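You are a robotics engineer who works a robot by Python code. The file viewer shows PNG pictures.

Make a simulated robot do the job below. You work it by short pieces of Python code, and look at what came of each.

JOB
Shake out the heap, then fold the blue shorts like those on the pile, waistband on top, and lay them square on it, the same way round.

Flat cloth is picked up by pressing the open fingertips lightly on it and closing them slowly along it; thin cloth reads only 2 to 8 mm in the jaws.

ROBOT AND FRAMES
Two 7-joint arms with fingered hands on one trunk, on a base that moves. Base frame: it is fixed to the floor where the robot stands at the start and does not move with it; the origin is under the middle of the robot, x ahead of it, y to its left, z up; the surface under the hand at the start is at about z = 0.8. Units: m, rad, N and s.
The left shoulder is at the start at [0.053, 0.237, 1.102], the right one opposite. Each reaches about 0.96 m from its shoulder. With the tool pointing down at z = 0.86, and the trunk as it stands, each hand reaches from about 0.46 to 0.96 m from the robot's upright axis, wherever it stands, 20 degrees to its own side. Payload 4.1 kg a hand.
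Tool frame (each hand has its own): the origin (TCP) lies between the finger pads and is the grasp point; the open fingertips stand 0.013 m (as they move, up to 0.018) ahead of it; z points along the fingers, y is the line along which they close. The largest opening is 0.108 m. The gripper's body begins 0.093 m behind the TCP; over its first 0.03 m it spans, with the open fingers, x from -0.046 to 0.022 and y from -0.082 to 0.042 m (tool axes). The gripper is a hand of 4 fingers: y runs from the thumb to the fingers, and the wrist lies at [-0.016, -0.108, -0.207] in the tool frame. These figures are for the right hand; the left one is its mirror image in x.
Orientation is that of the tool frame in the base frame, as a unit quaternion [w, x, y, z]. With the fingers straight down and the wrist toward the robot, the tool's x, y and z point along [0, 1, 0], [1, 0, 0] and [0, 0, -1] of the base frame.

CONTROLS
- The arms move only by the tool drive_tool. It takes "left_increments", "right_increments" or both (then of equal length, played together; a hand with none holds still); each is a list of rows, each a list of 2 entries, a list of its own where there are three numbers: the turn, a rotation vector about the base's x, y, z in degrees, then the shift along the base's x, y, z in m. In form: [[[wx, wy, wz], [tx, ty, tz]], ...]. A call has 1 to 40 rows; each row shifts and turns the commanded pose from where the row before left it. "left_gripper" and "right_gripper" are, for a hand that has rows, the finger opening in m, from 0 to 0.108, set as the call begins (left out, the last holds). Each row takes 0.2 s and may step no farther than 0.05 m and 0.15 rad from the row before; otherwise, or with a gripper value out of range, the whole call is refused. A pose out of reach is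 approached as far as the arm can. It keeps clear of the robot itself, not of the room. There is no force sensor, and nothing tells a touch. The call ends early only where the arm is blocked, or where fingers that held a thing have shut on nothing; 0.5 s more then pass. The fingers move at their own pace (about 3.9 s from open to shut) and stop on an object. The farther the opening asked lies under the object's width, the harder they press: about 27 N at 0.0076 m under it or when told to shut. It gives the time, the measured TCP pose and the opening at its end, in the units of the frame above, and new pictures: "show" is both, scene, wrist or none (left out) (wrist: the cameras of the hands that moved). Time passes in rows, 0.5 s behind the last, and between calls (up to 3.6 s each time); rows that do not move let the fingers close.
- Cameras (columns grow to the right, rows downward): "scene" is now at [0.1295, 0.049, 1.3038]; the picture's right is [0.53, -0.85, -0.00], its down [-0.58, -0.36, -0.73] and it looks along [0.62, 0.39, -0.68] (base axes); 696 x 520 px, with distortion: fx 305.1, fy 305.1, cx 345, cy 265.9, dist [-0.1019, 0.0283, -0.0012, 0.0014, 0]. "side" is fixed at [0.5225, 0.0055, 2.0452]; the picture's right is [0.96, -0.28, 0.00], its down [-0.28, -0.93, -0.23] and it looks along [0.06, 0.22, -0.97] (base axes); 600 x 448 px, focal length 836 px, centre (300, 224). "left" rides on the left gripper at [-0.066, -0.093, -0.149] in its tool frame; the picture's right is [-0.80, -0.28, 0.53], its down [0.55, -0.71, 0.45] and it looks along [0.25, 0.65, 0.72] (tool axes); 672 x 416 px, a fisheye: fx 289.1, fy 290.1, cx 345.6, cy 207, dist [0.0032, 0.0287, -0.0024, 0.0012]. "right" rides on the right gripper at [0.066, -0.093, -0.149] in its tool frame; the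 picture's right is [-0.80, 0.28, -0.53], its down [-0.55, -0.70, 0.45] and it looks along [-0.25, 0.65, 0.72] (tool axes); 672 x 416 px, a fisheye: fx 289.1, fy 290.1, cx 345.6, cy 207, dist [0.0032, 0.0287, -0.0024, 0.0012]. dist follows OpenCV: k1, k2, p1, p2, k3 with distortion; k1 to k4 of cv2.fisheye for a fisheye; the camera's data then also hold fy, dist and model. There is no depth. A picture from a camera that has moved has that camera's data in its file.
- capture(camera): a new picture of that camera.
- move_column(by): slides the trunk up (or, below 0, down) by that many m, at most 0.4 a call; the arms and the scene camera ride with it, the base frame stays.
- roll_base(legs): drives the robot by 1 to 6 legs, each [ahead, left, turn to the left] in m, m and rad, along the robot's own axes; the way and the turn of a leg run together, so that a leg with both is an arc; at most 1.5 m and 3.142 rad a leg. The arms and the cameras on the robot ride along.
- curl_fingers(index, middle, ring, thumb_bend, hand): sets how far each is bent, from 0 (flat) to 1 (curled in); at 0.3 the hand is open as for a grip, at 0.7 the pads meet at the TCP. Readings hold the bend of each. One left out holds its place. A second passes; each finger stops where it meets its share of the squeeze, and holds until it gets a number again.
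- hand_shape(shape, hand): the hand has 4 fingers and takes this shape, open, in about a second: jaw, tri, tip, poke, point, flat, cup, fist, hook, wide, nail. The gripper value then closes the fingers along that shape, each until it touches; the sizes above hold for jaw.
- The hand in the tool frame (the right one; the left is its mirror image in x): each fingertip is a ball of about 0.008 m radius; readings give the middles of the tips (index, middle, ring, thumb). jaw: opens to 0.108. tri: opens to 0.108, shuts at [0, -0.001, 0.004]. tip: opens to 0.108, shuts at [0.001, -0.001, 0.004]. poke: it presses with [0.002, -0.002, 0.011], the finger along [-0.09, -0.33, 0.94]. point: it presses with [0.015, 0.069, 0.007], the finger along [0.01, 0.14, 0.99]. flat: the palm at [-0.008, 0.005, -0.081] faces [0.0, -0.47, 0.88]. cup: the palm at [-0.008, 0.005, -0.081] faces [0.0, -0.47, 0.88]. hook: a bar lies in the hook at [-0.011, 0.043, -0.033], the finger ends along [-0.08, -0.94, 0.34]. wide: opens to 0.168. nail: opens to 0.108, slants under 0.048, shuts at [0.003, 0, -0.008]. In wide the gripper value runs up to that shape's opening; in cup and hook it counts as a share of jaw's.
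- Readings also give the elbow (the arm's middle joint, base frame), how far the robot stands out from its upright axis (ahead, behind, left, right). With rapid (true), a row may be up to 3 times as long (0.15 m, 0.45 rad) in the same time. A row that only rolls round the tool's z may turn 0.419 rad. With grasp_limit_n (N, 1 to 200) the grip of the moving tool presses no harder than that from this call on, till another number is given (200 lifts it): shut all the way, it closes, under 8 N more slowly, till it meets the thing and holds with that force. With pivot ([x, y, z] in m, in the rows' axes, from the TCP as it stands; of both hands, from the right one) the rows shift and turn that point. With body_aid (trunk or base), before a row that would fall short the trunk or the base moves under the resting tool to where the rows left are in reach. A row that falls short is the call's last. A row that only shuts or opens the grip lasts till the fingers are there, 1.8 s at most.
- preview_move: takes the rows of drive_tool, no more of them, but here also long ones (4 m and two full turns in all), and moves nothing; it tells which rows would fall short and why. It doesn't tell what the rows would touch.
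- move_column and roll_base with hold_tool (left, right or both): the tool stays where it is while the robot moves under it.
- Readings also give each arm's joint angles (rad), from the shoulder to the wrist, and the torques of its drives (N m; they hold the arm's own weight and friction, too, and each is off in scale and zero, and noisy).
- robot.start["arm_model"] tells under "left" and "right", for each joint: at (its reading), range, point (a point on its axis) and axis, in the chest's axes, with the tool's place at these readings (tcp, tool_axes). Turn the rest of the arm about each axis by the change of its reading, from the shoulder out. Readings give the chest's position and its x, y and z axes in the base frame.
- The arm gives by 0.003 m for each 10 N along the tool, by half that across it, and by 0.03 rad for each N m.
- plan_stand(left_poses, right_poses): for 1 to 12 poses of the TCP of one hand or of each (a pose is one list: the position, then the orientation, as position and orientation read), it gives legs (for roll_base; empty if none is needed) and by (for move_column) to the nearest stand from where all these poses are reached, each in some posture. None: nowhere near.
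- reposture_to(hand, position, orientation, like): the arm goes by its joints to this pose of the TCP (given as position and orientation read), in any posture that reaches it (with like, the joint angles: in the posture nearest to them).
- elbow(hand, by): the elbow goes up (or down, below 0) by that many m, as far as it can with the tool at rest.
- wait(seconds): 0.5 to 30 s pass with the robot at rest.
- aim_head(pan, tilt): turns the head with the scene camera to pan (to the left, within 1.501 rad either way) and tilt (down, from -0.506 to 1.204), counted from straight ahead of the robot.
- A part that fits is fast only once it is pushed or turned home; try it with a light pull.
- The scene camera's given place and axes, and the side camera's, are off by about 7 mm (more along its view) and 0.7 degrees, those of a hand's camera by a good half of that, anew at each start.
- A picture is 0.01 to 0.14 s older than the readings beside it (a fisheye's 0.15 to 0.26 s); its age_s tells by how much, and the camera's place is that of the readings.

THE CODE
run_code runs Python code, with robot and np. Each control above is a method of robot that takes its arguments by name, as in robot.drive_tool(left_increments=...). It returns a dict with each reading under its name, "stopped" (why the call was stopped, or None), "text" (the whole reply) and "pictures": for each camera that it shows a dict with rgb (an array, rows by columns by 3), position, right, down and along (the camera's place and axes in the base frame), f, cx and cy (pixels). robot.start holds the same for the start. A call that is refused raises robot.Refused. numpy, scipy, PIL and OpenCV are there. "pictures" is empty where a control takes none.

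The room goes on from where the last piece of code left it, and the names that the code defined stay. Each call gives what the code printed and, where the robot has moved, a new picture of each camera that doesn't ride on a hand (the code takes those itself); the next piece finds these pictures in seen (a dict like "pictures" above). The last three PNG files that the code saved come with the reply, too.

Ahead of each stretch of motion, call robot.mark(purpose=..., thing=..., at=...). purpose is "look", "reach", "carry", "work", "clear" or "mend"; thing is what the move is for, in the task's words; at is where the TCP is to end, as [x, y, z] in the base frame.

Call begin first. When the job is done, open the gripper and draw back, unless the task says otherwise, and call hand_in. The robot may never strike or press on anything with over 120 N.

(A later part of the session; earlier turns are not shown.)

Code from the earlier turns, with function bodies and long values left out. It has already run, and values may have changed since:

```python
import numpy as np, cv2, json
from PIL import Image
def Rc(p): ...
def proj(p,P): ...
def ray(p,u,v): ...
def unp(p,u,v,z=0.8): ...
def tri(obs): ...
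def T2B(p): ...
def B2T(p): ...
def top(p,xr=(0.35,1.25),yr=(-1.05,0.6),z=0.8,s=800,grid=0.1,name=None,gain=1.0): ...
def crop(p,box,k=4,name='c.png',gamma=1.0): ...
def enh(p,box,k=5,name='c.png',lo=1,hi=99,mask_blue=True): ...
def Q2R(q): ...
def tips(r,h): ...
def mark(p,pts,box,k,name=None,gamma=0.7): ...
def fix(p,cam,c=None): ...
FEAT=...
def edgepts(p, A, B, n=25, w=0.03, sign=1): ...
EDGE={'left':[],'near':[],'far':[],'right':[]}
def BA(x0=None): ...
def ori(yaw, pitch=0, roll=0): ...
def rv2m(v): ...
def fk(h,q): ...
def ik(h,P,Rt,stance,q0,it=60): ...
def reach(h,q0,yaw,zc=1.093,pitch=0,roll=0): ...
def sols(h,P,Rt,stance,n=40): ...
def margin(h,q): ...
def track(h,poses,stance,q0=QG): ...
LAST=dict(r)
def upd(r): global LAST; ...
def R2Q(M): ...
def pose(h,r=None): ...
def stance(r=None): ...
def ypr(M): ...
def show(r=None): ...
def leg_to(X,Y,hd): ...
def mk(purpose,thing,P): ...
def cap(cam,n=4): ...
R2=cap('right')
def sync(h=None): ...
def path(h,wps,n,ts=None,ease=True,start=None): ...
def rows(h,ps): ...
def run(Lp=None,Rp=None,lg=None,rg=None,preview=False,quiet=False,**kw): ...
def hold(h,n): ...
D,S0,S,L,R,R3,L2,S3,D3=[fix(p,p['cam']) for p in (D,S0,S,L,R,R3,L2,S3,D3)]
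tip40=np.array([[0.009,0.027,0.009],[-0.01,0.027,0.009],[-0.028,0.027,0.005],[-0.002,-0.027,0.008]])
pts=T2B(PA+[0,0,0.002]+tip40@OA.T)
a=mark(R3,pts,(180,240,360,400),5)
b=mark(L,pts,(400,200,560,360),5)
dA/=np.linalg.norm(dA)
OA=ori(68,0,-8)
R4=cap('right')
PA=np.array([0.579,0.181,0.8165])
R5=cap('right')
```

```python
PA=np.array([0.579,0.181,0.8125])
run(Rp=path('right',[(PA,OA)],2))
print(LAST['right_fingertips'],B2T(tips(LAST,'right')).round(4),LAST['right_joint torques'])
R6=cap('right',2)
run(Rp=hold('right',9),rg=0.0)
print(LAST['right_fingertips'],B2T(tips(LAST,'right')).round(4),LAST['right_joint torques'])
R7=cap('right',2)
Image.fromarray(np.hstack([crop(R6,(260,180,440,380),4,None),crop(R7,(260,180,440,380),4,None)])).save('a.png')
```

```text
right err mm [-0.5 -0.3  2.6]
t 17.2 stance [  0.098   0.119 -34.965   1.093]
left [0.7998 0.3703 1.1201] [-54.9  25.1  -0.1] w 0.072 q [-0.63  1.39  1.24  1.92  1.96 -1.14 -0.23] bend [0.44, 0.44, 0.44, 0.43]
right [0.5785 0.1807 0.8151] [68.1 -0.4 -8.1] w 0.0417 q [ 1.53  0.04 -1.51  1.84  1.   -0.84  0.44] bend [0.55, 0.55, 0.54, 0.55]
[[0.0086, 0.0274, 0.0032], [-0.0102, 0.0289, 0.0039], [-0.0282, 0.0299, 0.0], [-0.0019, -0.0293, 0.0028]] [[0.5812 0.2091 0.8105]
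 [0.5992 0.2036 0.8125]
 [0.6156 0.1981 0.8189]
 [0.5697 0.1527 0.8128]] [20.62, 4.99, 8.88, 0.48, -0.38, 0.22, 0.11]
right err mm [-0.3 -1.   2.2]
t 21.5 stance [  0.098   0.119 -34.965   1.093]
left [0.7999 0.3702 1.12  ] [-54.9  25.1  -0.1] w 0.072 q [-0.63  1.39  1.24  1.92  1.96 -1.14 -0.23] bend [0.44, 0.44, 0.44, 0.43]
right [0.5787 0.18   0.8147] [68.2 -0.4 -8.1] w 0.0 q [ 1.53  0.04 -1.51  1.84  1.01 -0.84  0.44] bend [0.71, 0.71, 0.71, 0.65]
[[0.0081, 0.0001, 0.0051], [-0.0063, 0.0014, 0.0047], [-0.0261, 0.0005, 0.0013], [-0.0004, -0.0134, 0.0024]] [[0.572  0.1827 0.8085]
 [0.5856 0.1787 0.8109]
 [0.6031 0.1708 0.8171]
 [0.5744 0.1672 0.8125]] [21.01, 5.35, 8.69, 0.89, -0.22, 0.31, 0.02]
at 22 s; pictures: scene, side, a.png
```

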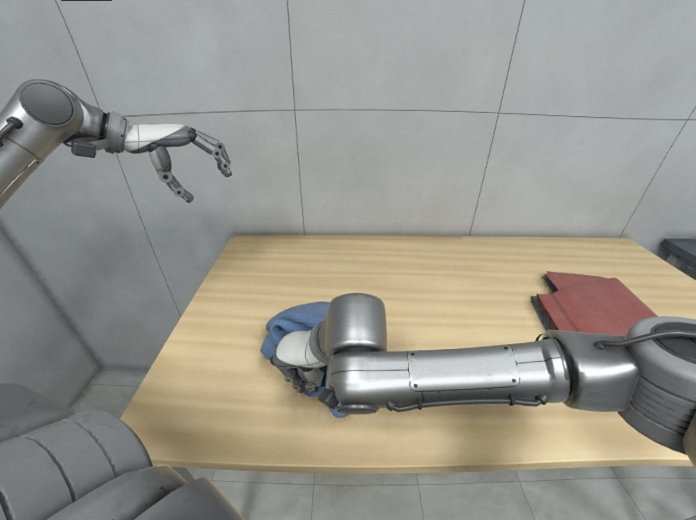

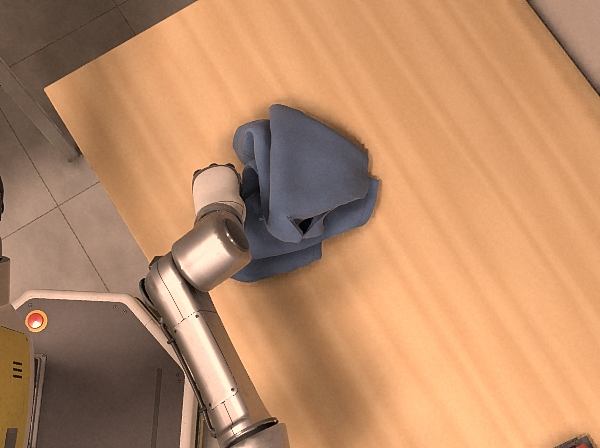

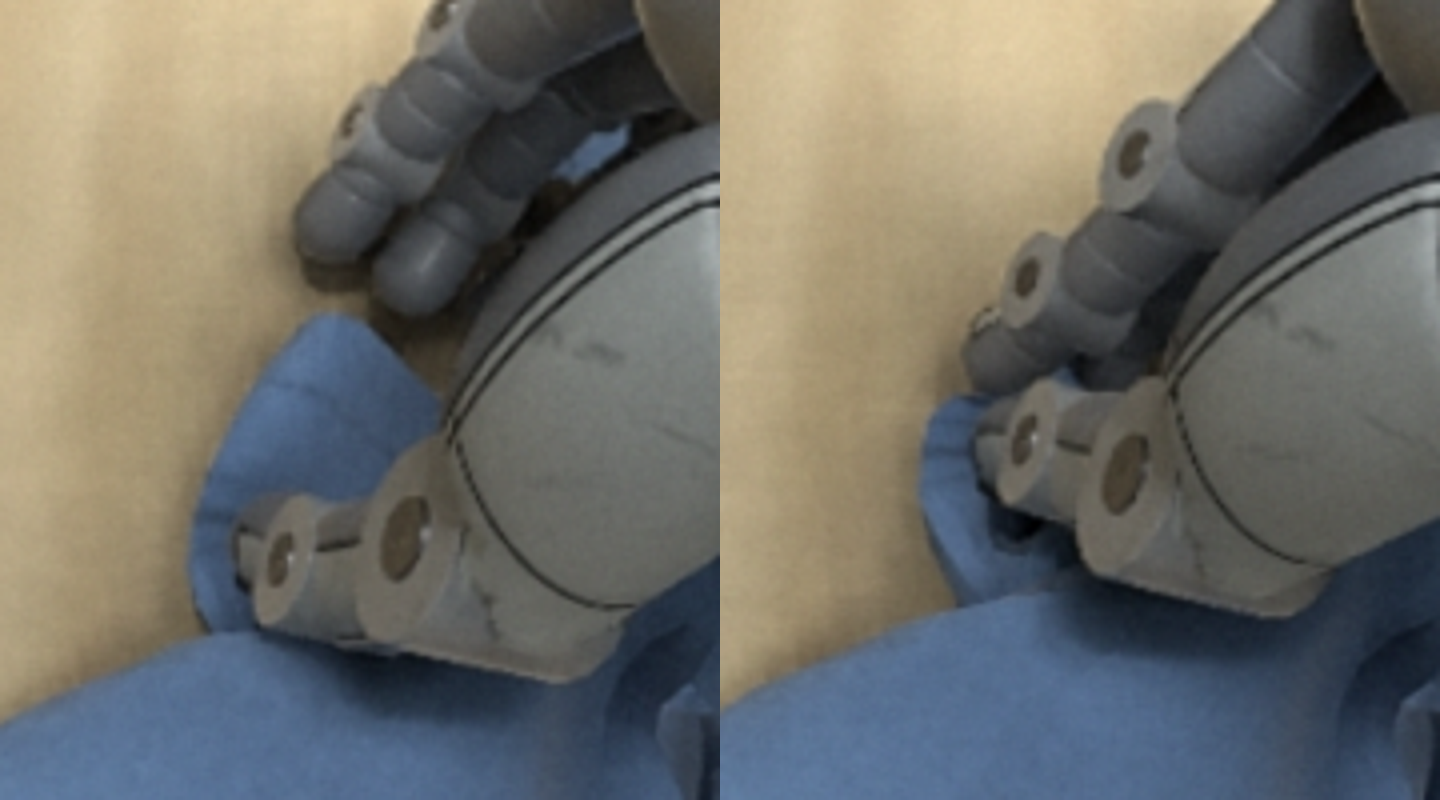

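```python
mk('work','blue shorts: lift the heap by its waistband corner',(0.64,0.15,1.5))
run(Rp=path('right',[(PA+[-0.005,0.012,0.04],OA),(PA+[-0.005,0.02,0.11],ori(69,5,-5))],6))
R8=cap('right',2); L8=cap('left',2)
Image.fromarray(np.vstack([R8['rgb'],L8['rgb']])).resize((1344,1664),Image.LANCZOS).save('a.png')
```

```text
right err mm [ 0.  -0.9 -0.1]
t 23.2 stance [  0.098   0.119 -34.965   1.093]
left [0.8003 0.3703 1.1198] [-54.8  25.   -0.1] w 0.072 q [-0.63  1.39  1.24  1.92  1.96 -1.14 -0.23] bend [0.44, 0.44, 0.44, 0.43]
right [0.574  0.2001 0.9224] [68.8  4.9 -5.1] w 0.0 q [ 1.65  0.1  -1.32  1.9   1.2  -0.85  0.42] bend [0.71, 0.71, 0.71, 0.66]
at 23 s; pictures: scene, side, a.png
```

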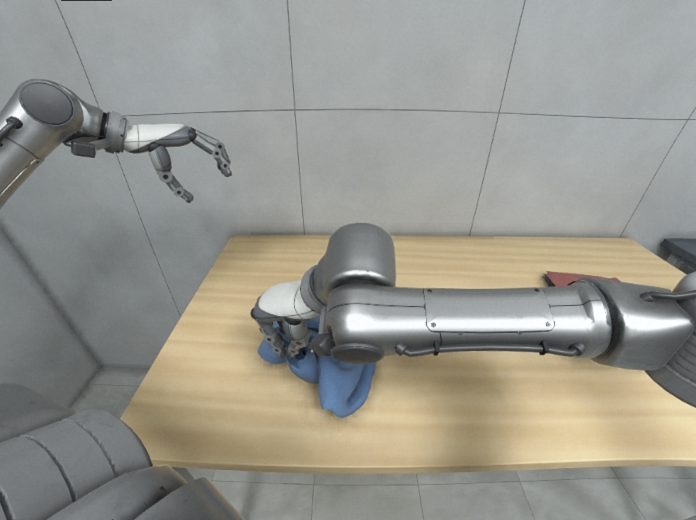

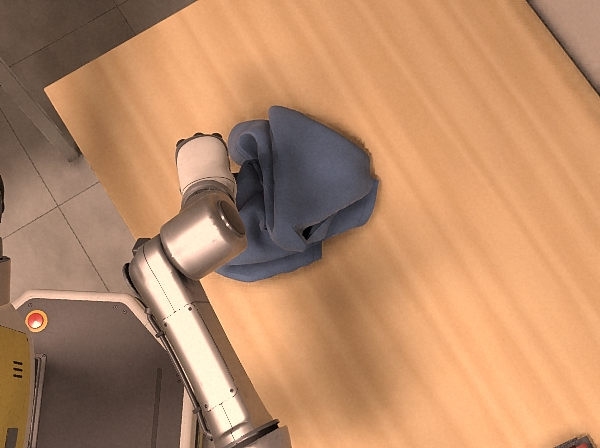

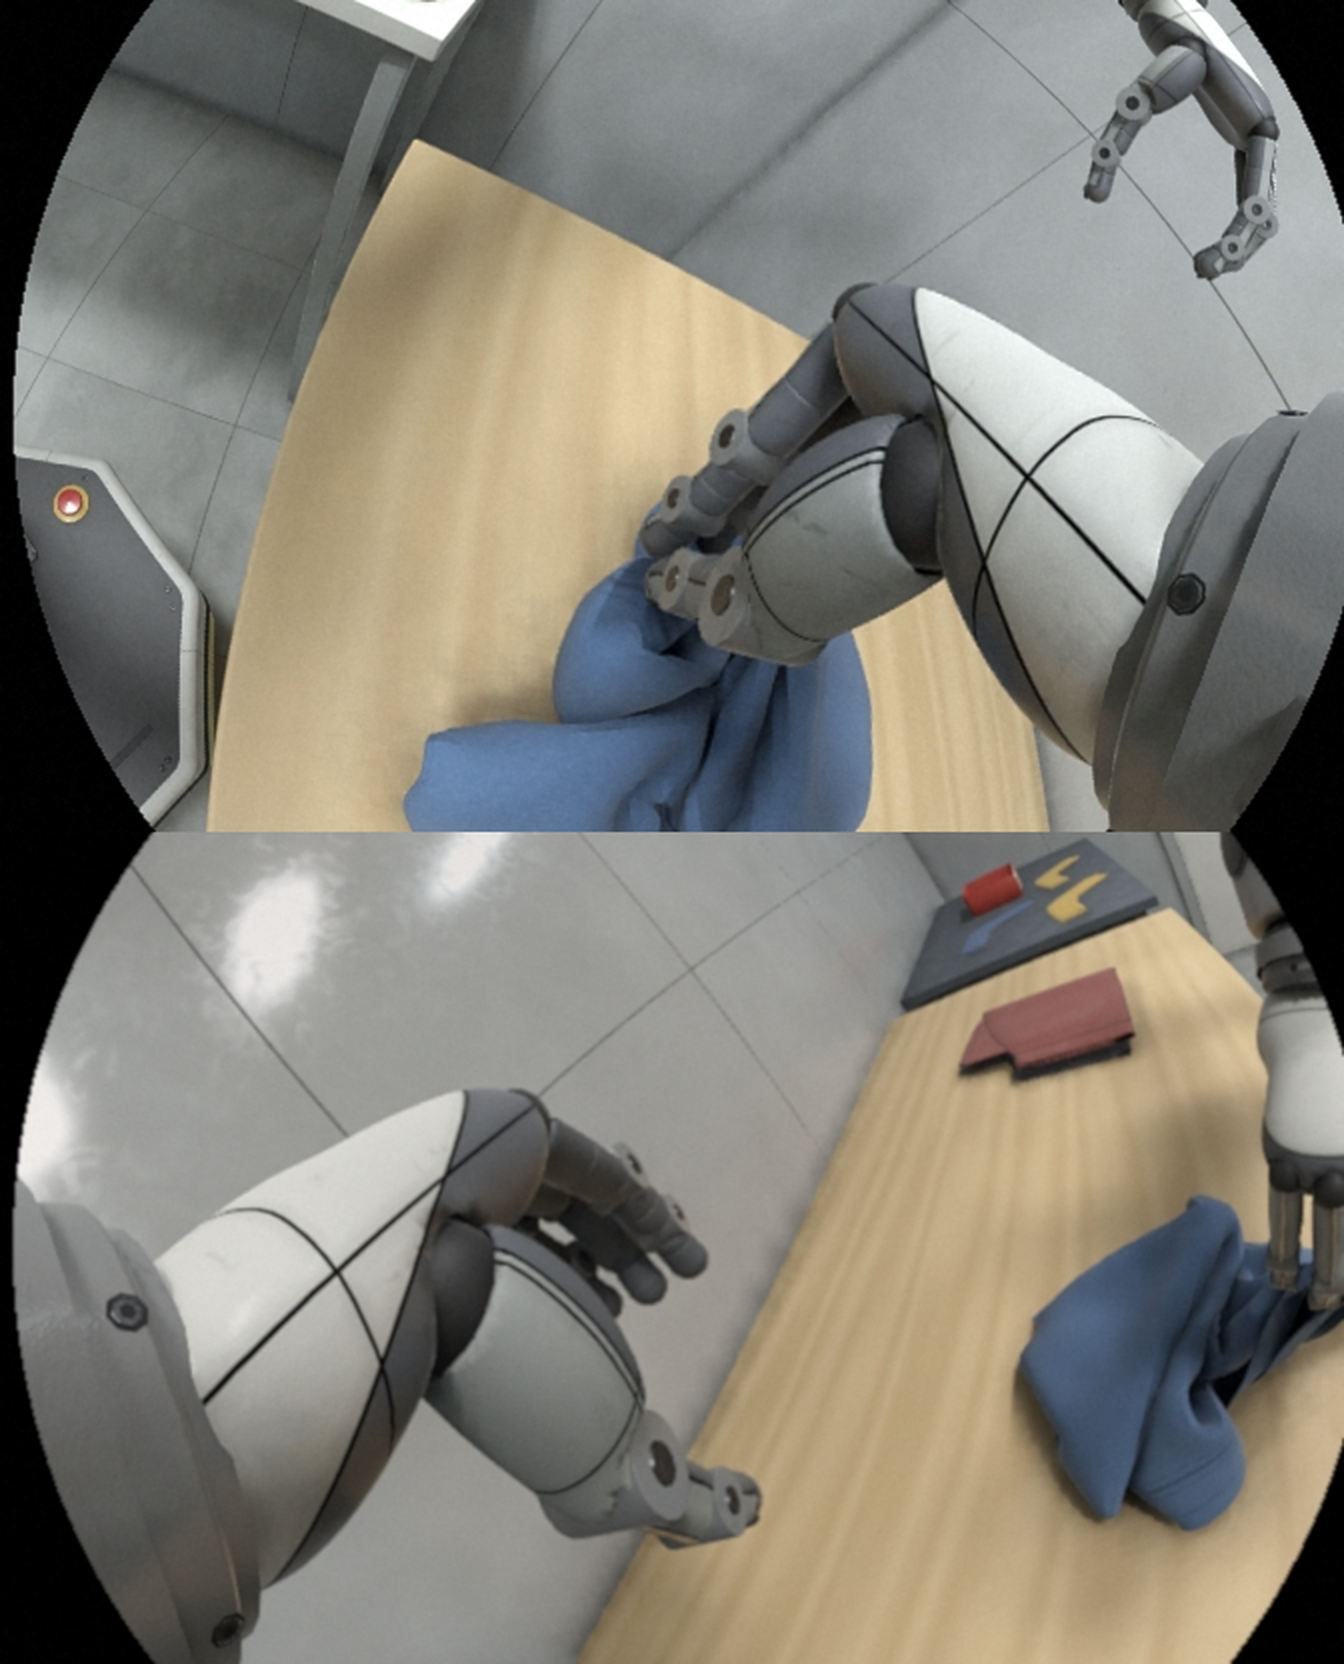

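```python
Rp=path('right',[((0.61,0.18,1.1),ori(70,15)),((0.64,0.16,1.28),ori(70,25))],12)
t=run(Rp=Rp,preview=True)
if 'every row is in reach' in t: run(Rp=Rp)
R9=cap('right',2); L9=cap('left',2); S9=cap('scene',3)
Image.fromarray(np.vstack([R9['rgb'],L9['rgb']])).resize((1344,1664),Image.LANCZOS).save('a.png')
enh(S9,(200,40,440,400),4,'b.png')
```

```text
right_increments max step 0.039 max turn 0.042 n 12
every row is in reach
right err mm [-0. -0.  0.]
t 26.3 stance [  0.098   0.119 -34.965   1.093]
left [0.8001 0.3704 1.1195] [-54.8  25.   -0.1] w 0.072 q [-0.63  1.39  1.24  1.92  1.96 -1.14 -0.23] bend [0.44, 0.44, 0.44, 0.43]
right [0.64 0.16 1.28] [69.8 24.7  0.1] w 0.0 q [ 1.93  0.2  -0.71  1.4   1.9  -1.03 -0.07] bend [0.71, 0.71, 0.71, 0.66]
at 27 s; pictures: scene, side, a.png, b.png
```

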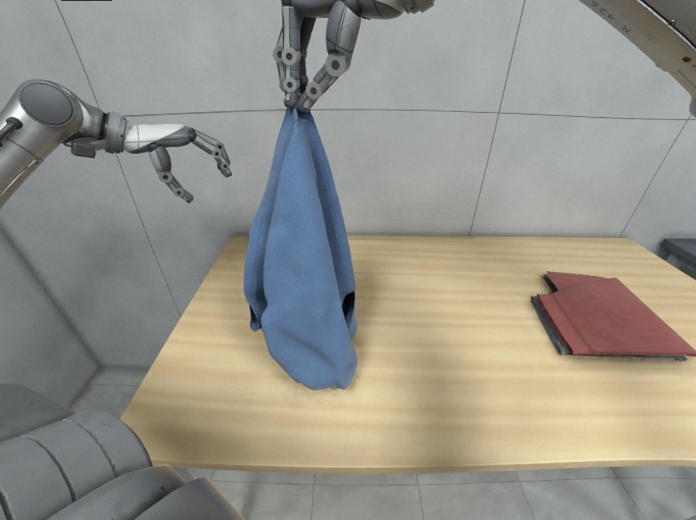

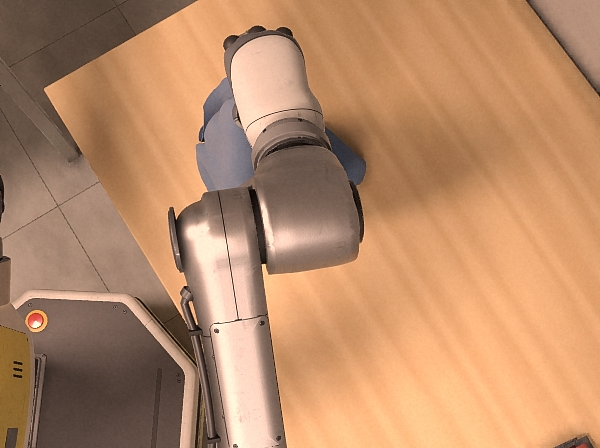

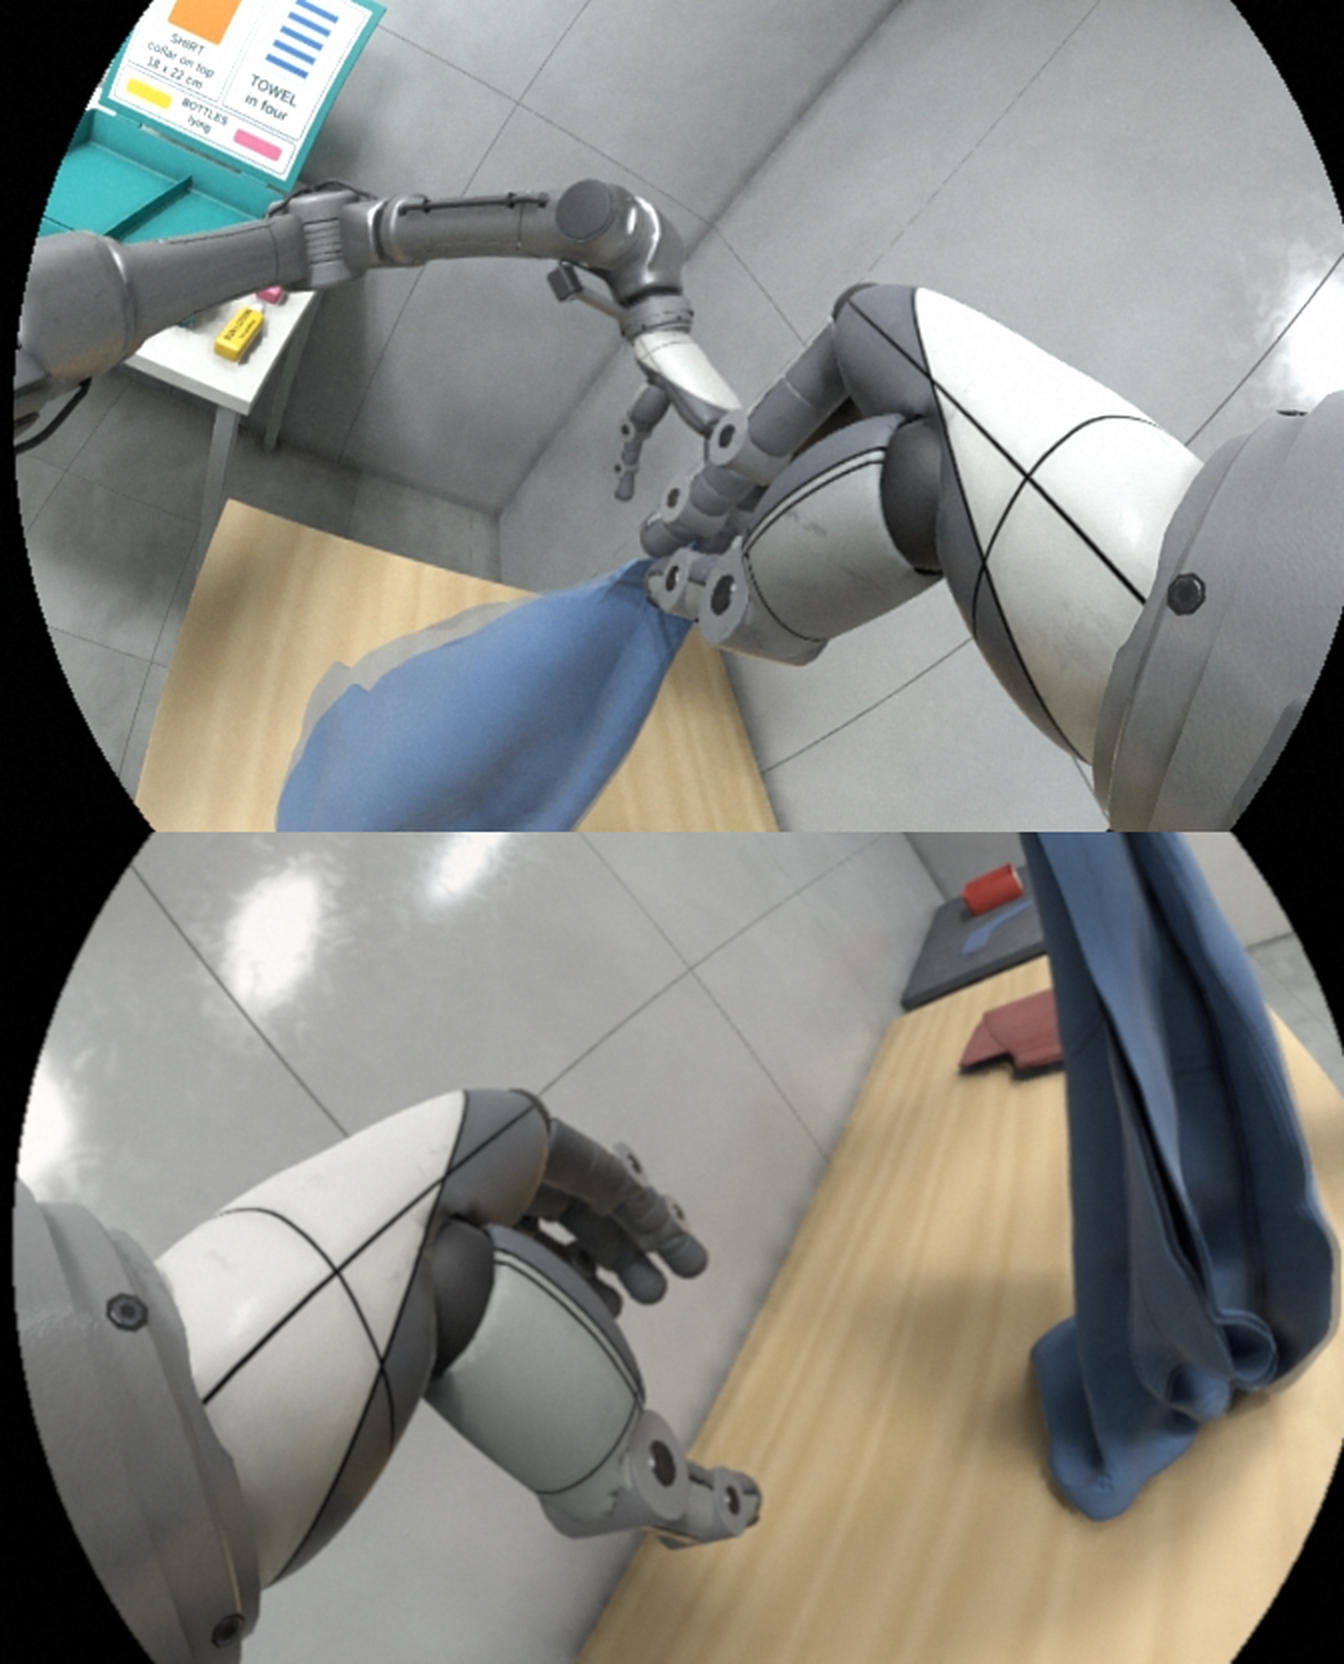

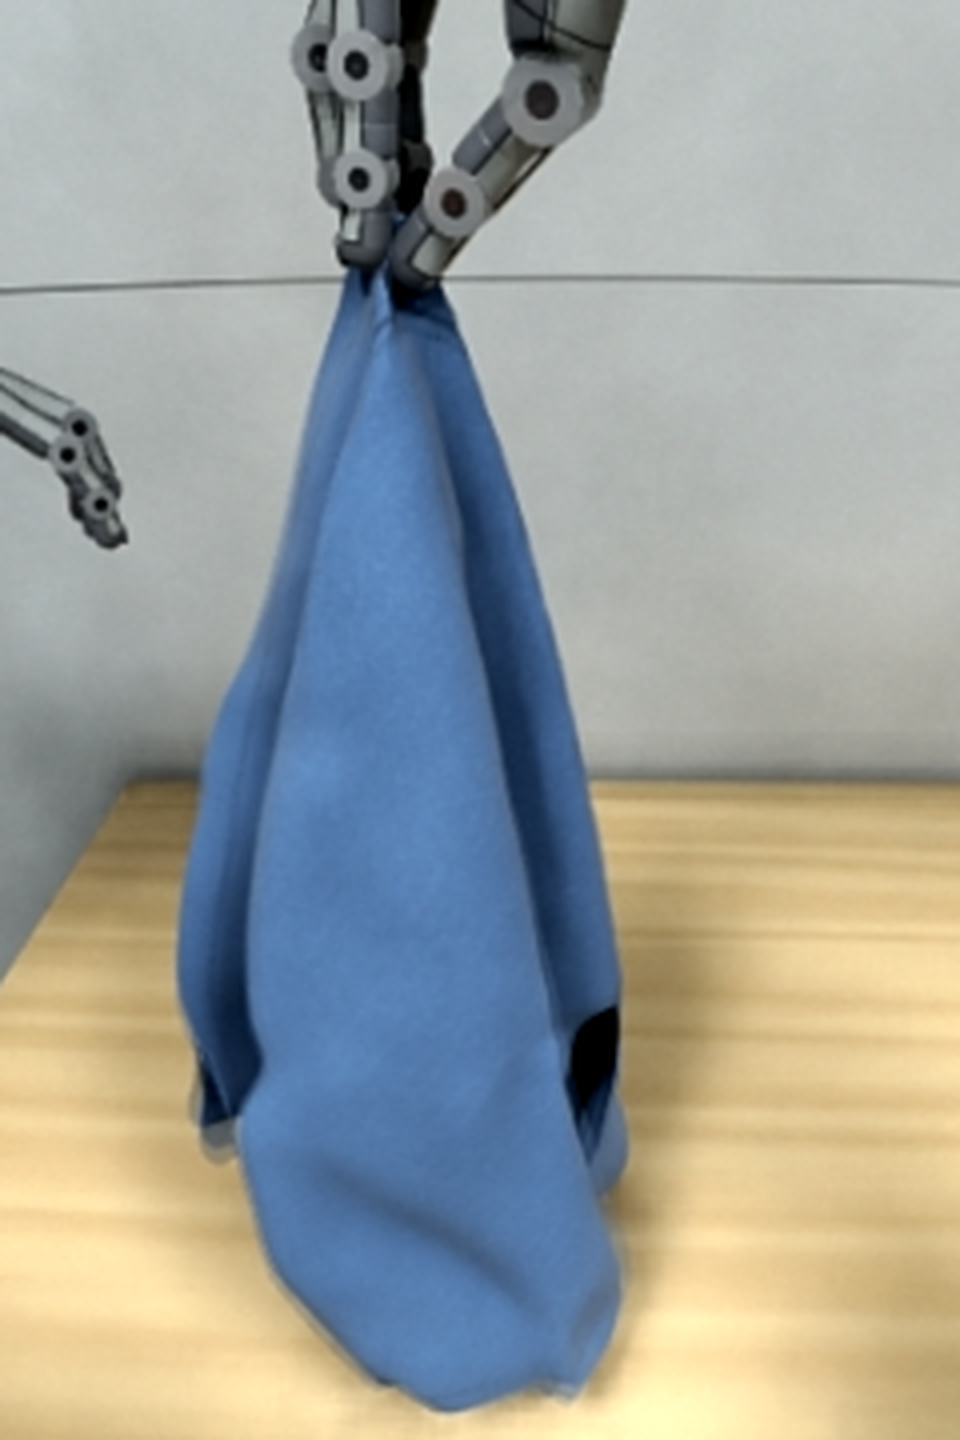

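```python
L9=cap('left',3); S9=cap('scene',3); R9=cap('right',3); D9=cap('side',3)
enh(L9,(490,0,672,360),4,'a.png'); enh(S9,(220,200,380,400),6,'b.png')
Image.fromarray(np.hstack([enh(R9,(120,260,360,416),4,None),enh(D9,(170,60,330,216),4,None)])).save('c.png')
print(B2T(L9['position']),B2T(S9['position']))
```

```text
[0.66588147 0.4521162  1.21604855] [0.24434753 0.09554827 1.31202871]
at 30 s; pictures: a.png, b.png, c.png
```

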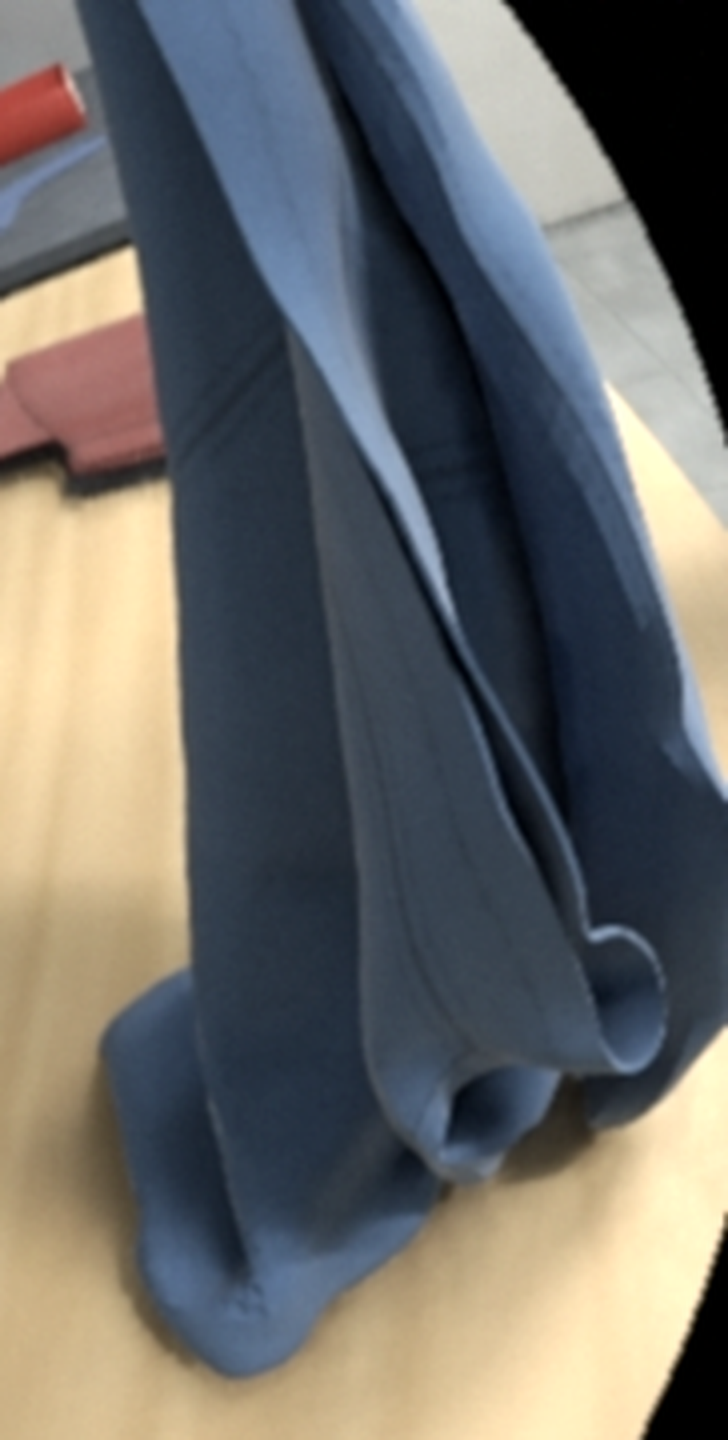

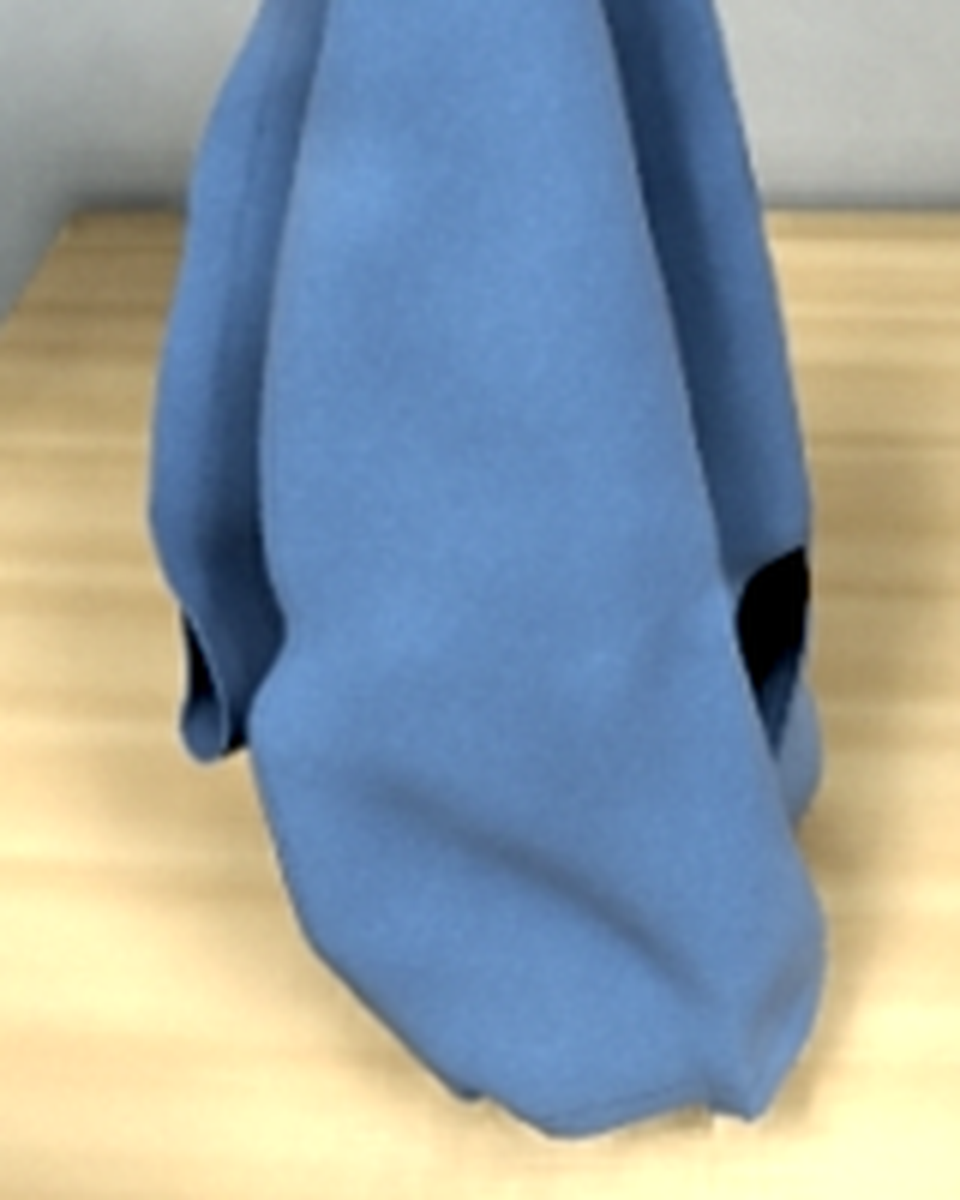

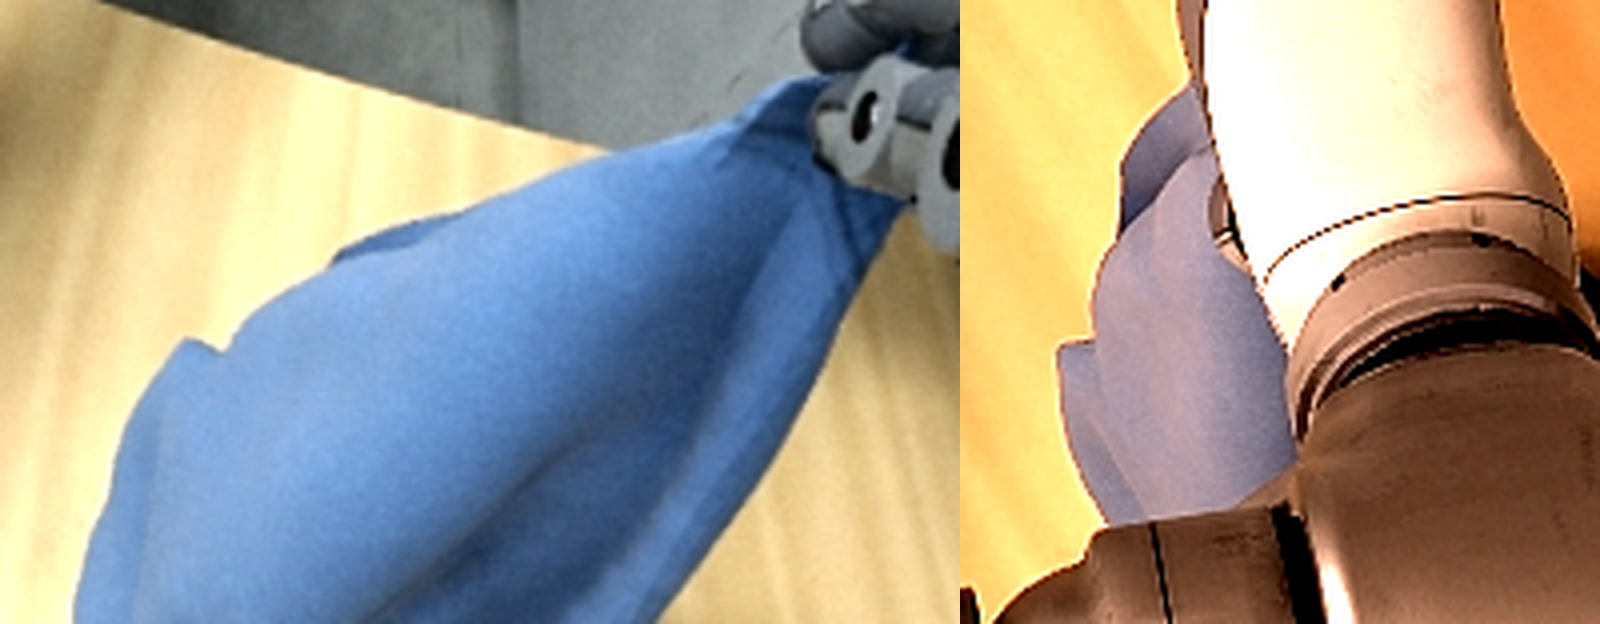

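```python
def cp(box,k,x,y): return (box[0]+x/k-.5,box[1]+y/k-.5)
bl=(490,0); bs=(220,200)
def curve_match(p1,pts1,p2,poly2):
    poly2=np.array(poly2,float); dense=np.concatenate([np.linspace(poly2[i],poly2[i+1],15) for i in range(len(poly2)-1)])
    for u in pts1:
        best=min((tri([(p1,*u),(p2,*v)]) for v in dense),key=lambda a:a[1][0]); print('  ',B2T(best[0]).round(3),best[1])
X,e=tri([(L9,*cp(bl,4,628,1072)),(S9,*cp(bs,6,205,762))]); print(B2T(X),e)
print('near layer'); curve_match(L9,[cp(bl,4,*a) for a in[(660,1040),(660,975),(622,930),(585,920),(560,820),(455,620),(380,480),(290,320)]],S9,[cp(bs,6,*a) for a in[(205,762),(224,745),(218,680),(200,630),(170,580),(150,510),(155,400),(190,170),(260,10)]])
print('far layer'); curve_match(L9,[cp(bl,4,*a) for a in[(600,1040),(575,960),(505,815)]],S9,[cp(bs,6,*a) for a in[(205,762),(180,730),(186,670),(180,600),(150,510)]])
for a in[(560,1068),(490,1052),(440,1100),(470,1178),(600,1125),(240,1375)]:
    print(a,[B2T(unp(L9,*cp(bl,4,*a),z)).round(3) for z in(0.82,0.86,0.9)])
for a in[(225,755),(250,745)]:
    print(a,[B2T(unp(S9,*cp(bs,6,*a),z)).round(3) for z in(0.86,0.88,0.9)])
```

```text
[0.60928471 0.25953879 0.93205705] [0.0016, 0.0016]
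near layer
   [0.601 0.257 0.94 ] [0.0021, 0.0021]
   [0.598 0.248 0.951] [0.0, 0.0]
   [0.609 0.249 0.971] [0.0001, 0.0001]
   [0.621 0.26  0.99 ] [0.0, 0.0]
   [0.627 0.261 1.022] [0.0002, 0.0002]
   [0.642 0.251 1.069] [0.0006, 0.0006]
   [0.649 0.244 1.098] [0.0003, 0.0003]
   [0.656 0.229 1.127] [0.0002, 0.0002]
far layer
   [0.617 0.263 0.95 ] [0.0001, 0.0001]
   [0.624 0.261 0.978] [0.0002, 0.0002]
   [0.632 0.259 1.016] [0.0084, 0.0084]
(560, 1068) [array([0.61, 0.18, 0.82]), array([0.615, 0.207, 0.86 ]), array([0.621, 0.235, 0.9  ])]
(490, 1052) [array([0.635, 0.169, 0.82 ]), array([0.638, 0.197, 0.86 ]), array([0.641, 0.226, 0.9  ])]
(440, 1100) [array([0.656, 0.186, 0.82 ]), array([0.657, 0.213, 0.86 ]), array([0.658, 0.24 , 0.9  ])]
(470, 1178) [array([0.647, 0.219, 0.82 ]), array([0.649, 0.243, 0.86 ]), array([0.651, 0.266, 0.9  ])]
(600, 1125) [array([0.599, 0.205, 0.82 ]), array([0.606, 0.23 , 0.86 ]), array([0.613, 0.255, 0.9  ])]
(240, 1375) [array([0.726, 0.288, 0.82 ]), array([0.72 , 0.304, 0.86 ]), array([0.714, 0.321, 0.9  ])]
(225, 755) [array([0.684, 0.283, 0.86 ]), array([0.664, 0.275, 0.88 ]), array([0.645, 0.267, 0.9  ])]
(250, 745) [array([0.689, 0.276, 0.86 ]), array([0.669, 0.268, 0.88 ]), array([0.649, 0.26 , 0.9  ])]
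at 30 s; pictures: none, as the robot has not moved
```

```python
def shake_ori(az,down,spin=0):
    z=np.array([np.cos(np.radians(az))*np.cos(np.radians(down)),np.sin(np.radians(az))*np.cos(np.radians(down)),-np.sin(np.radians(down))])
    y=np.array([-np.sin(np.radians(az)),np.cos(np.radians(az)),0]); M=np.array([np.cross(y,z),y,z]).T
    return M@rv2m(np.array([0,0,np.radians(spin)]))
def chk(h,ps,q0=None,st_=None):
    a=track(h,ps,st_ or stance(),np.array(q0 if q0 is not None else LAST[h+'_joint angles']))
    print(h,'err %.3f'%max(x[0] for x in a),'margin %.2f'%min(x[1] for x in a),'q_end',a[-1][2].round(2),'elbow',a[-1][3][3].round(2),'wrist',a[-1][3][5].round(2)); return a
for P,O in(((0.78,0.10,1.42),ori(15,40)),((0.76,0.08,1.45),ori(20,45)),((0.78,0.05,1.45),ori(15,45))):
    chk('right',path('right',[(P,O)],6))
for P in((0.8,0.2,1.08),(0.78,0.15,1.1)):
  for az in(-70,-90):
    for dn in(15,35):
        print(P,az,dn,end=' '); chk('left',path('left',[(P,shake_ori(az,dn))],6))
```

```text
right err 0.000 margin 0.57 q_end [ 2.21  0.17 -1.    1.09  1.1  -0.9   0.89] elbow [ 0.35 -0.17  1.33] wrist [0.57 0.03 1.51]
right err 0.000 margin 0.62 q_end [ 2.15  0.25 -0.92  1.21  1.07 -0.84  0.85] elbow [ 0.35 -0.21  1.33] wrist [ 0.55 -0.01  1.52]
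right err 0.000 margin 0.62 q_end [ 2.15  0.25 -0.95  1.15  1.04 -0.86  0.86] elbow [ 0.35 -0.21  1.33] wrist [ 0.57 -0.02  1.52]
(0.8, 0.2, 1.08) -70 15 left err 0.000 margin 0.07 q_end [-0.13  0.95  0.5   2.45  0.66 -1.05  1.97] elbow [0.46 0.55 0.88] wrist [0.63 0.36 1.12]
(0.8, 0.2, 1.08) -70 35 left err 0.000 margin 0.10 q_end [-0.38  1.43  0.58  2.41  0.83 -1.06  2.11] elbow [0.48 0.61 1.06] wrist [0.63 0.33 1.19]
(0.8, 0.2, 1.08) -90 15 left err 0.000 margin 0.27 q_end [-0.6   1.38  0.65  2.24  1.26 -0.35  1.69] elbow [0.43 0.63 1.06] wrist [0.69 0.41 1.12]
(0.8, 0.2, 1.08) -90 35 left err 0.000 margin 0.28 q_end [-0.72  1.55  0.85  2.23  1.34 -0.62  1.6 ] elbow [0.45 0.62 1.12] wrist [0.69 0.38 1.19]
(0.78, 0.15, 1.1) -70 15 left err 0.000 margin 0.03 q_end [-0.22  1.28  0.32  2.48  0.41 -0.94  2.45] elbow [0.48 0.59 0.99] wrist [0.61 0.31 1.14]
(0.78, 0.15, 1.1) -70 35 left err 0.000 margin 0.05 q_end [-0.35  1.62  0.52  2.46  0.78 -1.06  2.36] elbow [0.5  0.59 1.12] wrist [0.61 0.28 1.21]
(0.78, 0.15, 1.1) -90 15 left err 0.000 margin 0.18 q_end [-0.32  1.31  0.51  2.34  1.04 -0.57  1.89] elbow [0.47 0.6  1.01] wrist [0.67 0.36 1.14]
(0.78, 0.15, 1.1) -90 35 left err 0.000 margin 0.21 q_end [-0.66  1.63  0.8   2.31  1.18 -0.65  1.84] elbow [0.47 0.61 1.15] wrist [0.67 0.33 1.21]
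at 30 s; pictures: none, as the robot has not moved
```

```python
TOP=np.array([0.80,0.10,1.45])
mk('work','blue shorts: lift them clear of the table',TOP)
Rp=path('right',[(TOP,ori(15,40))],14)
t=run(Rp=Rp,preview=True)
if 'every row is in reach' in t: run(Rp=Rp)
```

```text
right_increments max step 0.022 max turn 0.091 n 14
right hand would fall short: row 13, 14 (row 13: the arm would meet the robot's body; short by 0.01 m and 0.035 rad; the last pose is in reach with the trunk moved by 0.1 m; with body_aid the robot looks for a place from which the rows are in reach)
at 30 s; pictures: scene, side
```

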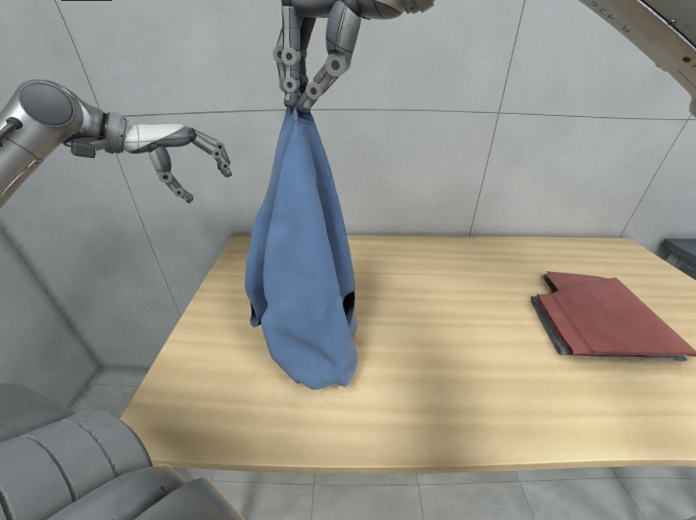

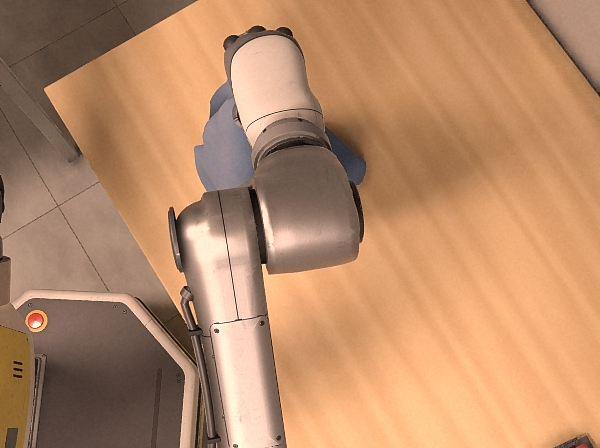

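```python
L10=cap('left',1); S10=cap('scene',1); L10b=cap('left',1)
Image.fromarray(np.vstack([L10['rgb'],L10b['rgb']])).resize((1344,1664),Image.LANCZOS).save('a.png')
enh(S10,(220,20,420,340),5,'b.png')
```

```text
at 30 s; pictures: a.png, b.png
```

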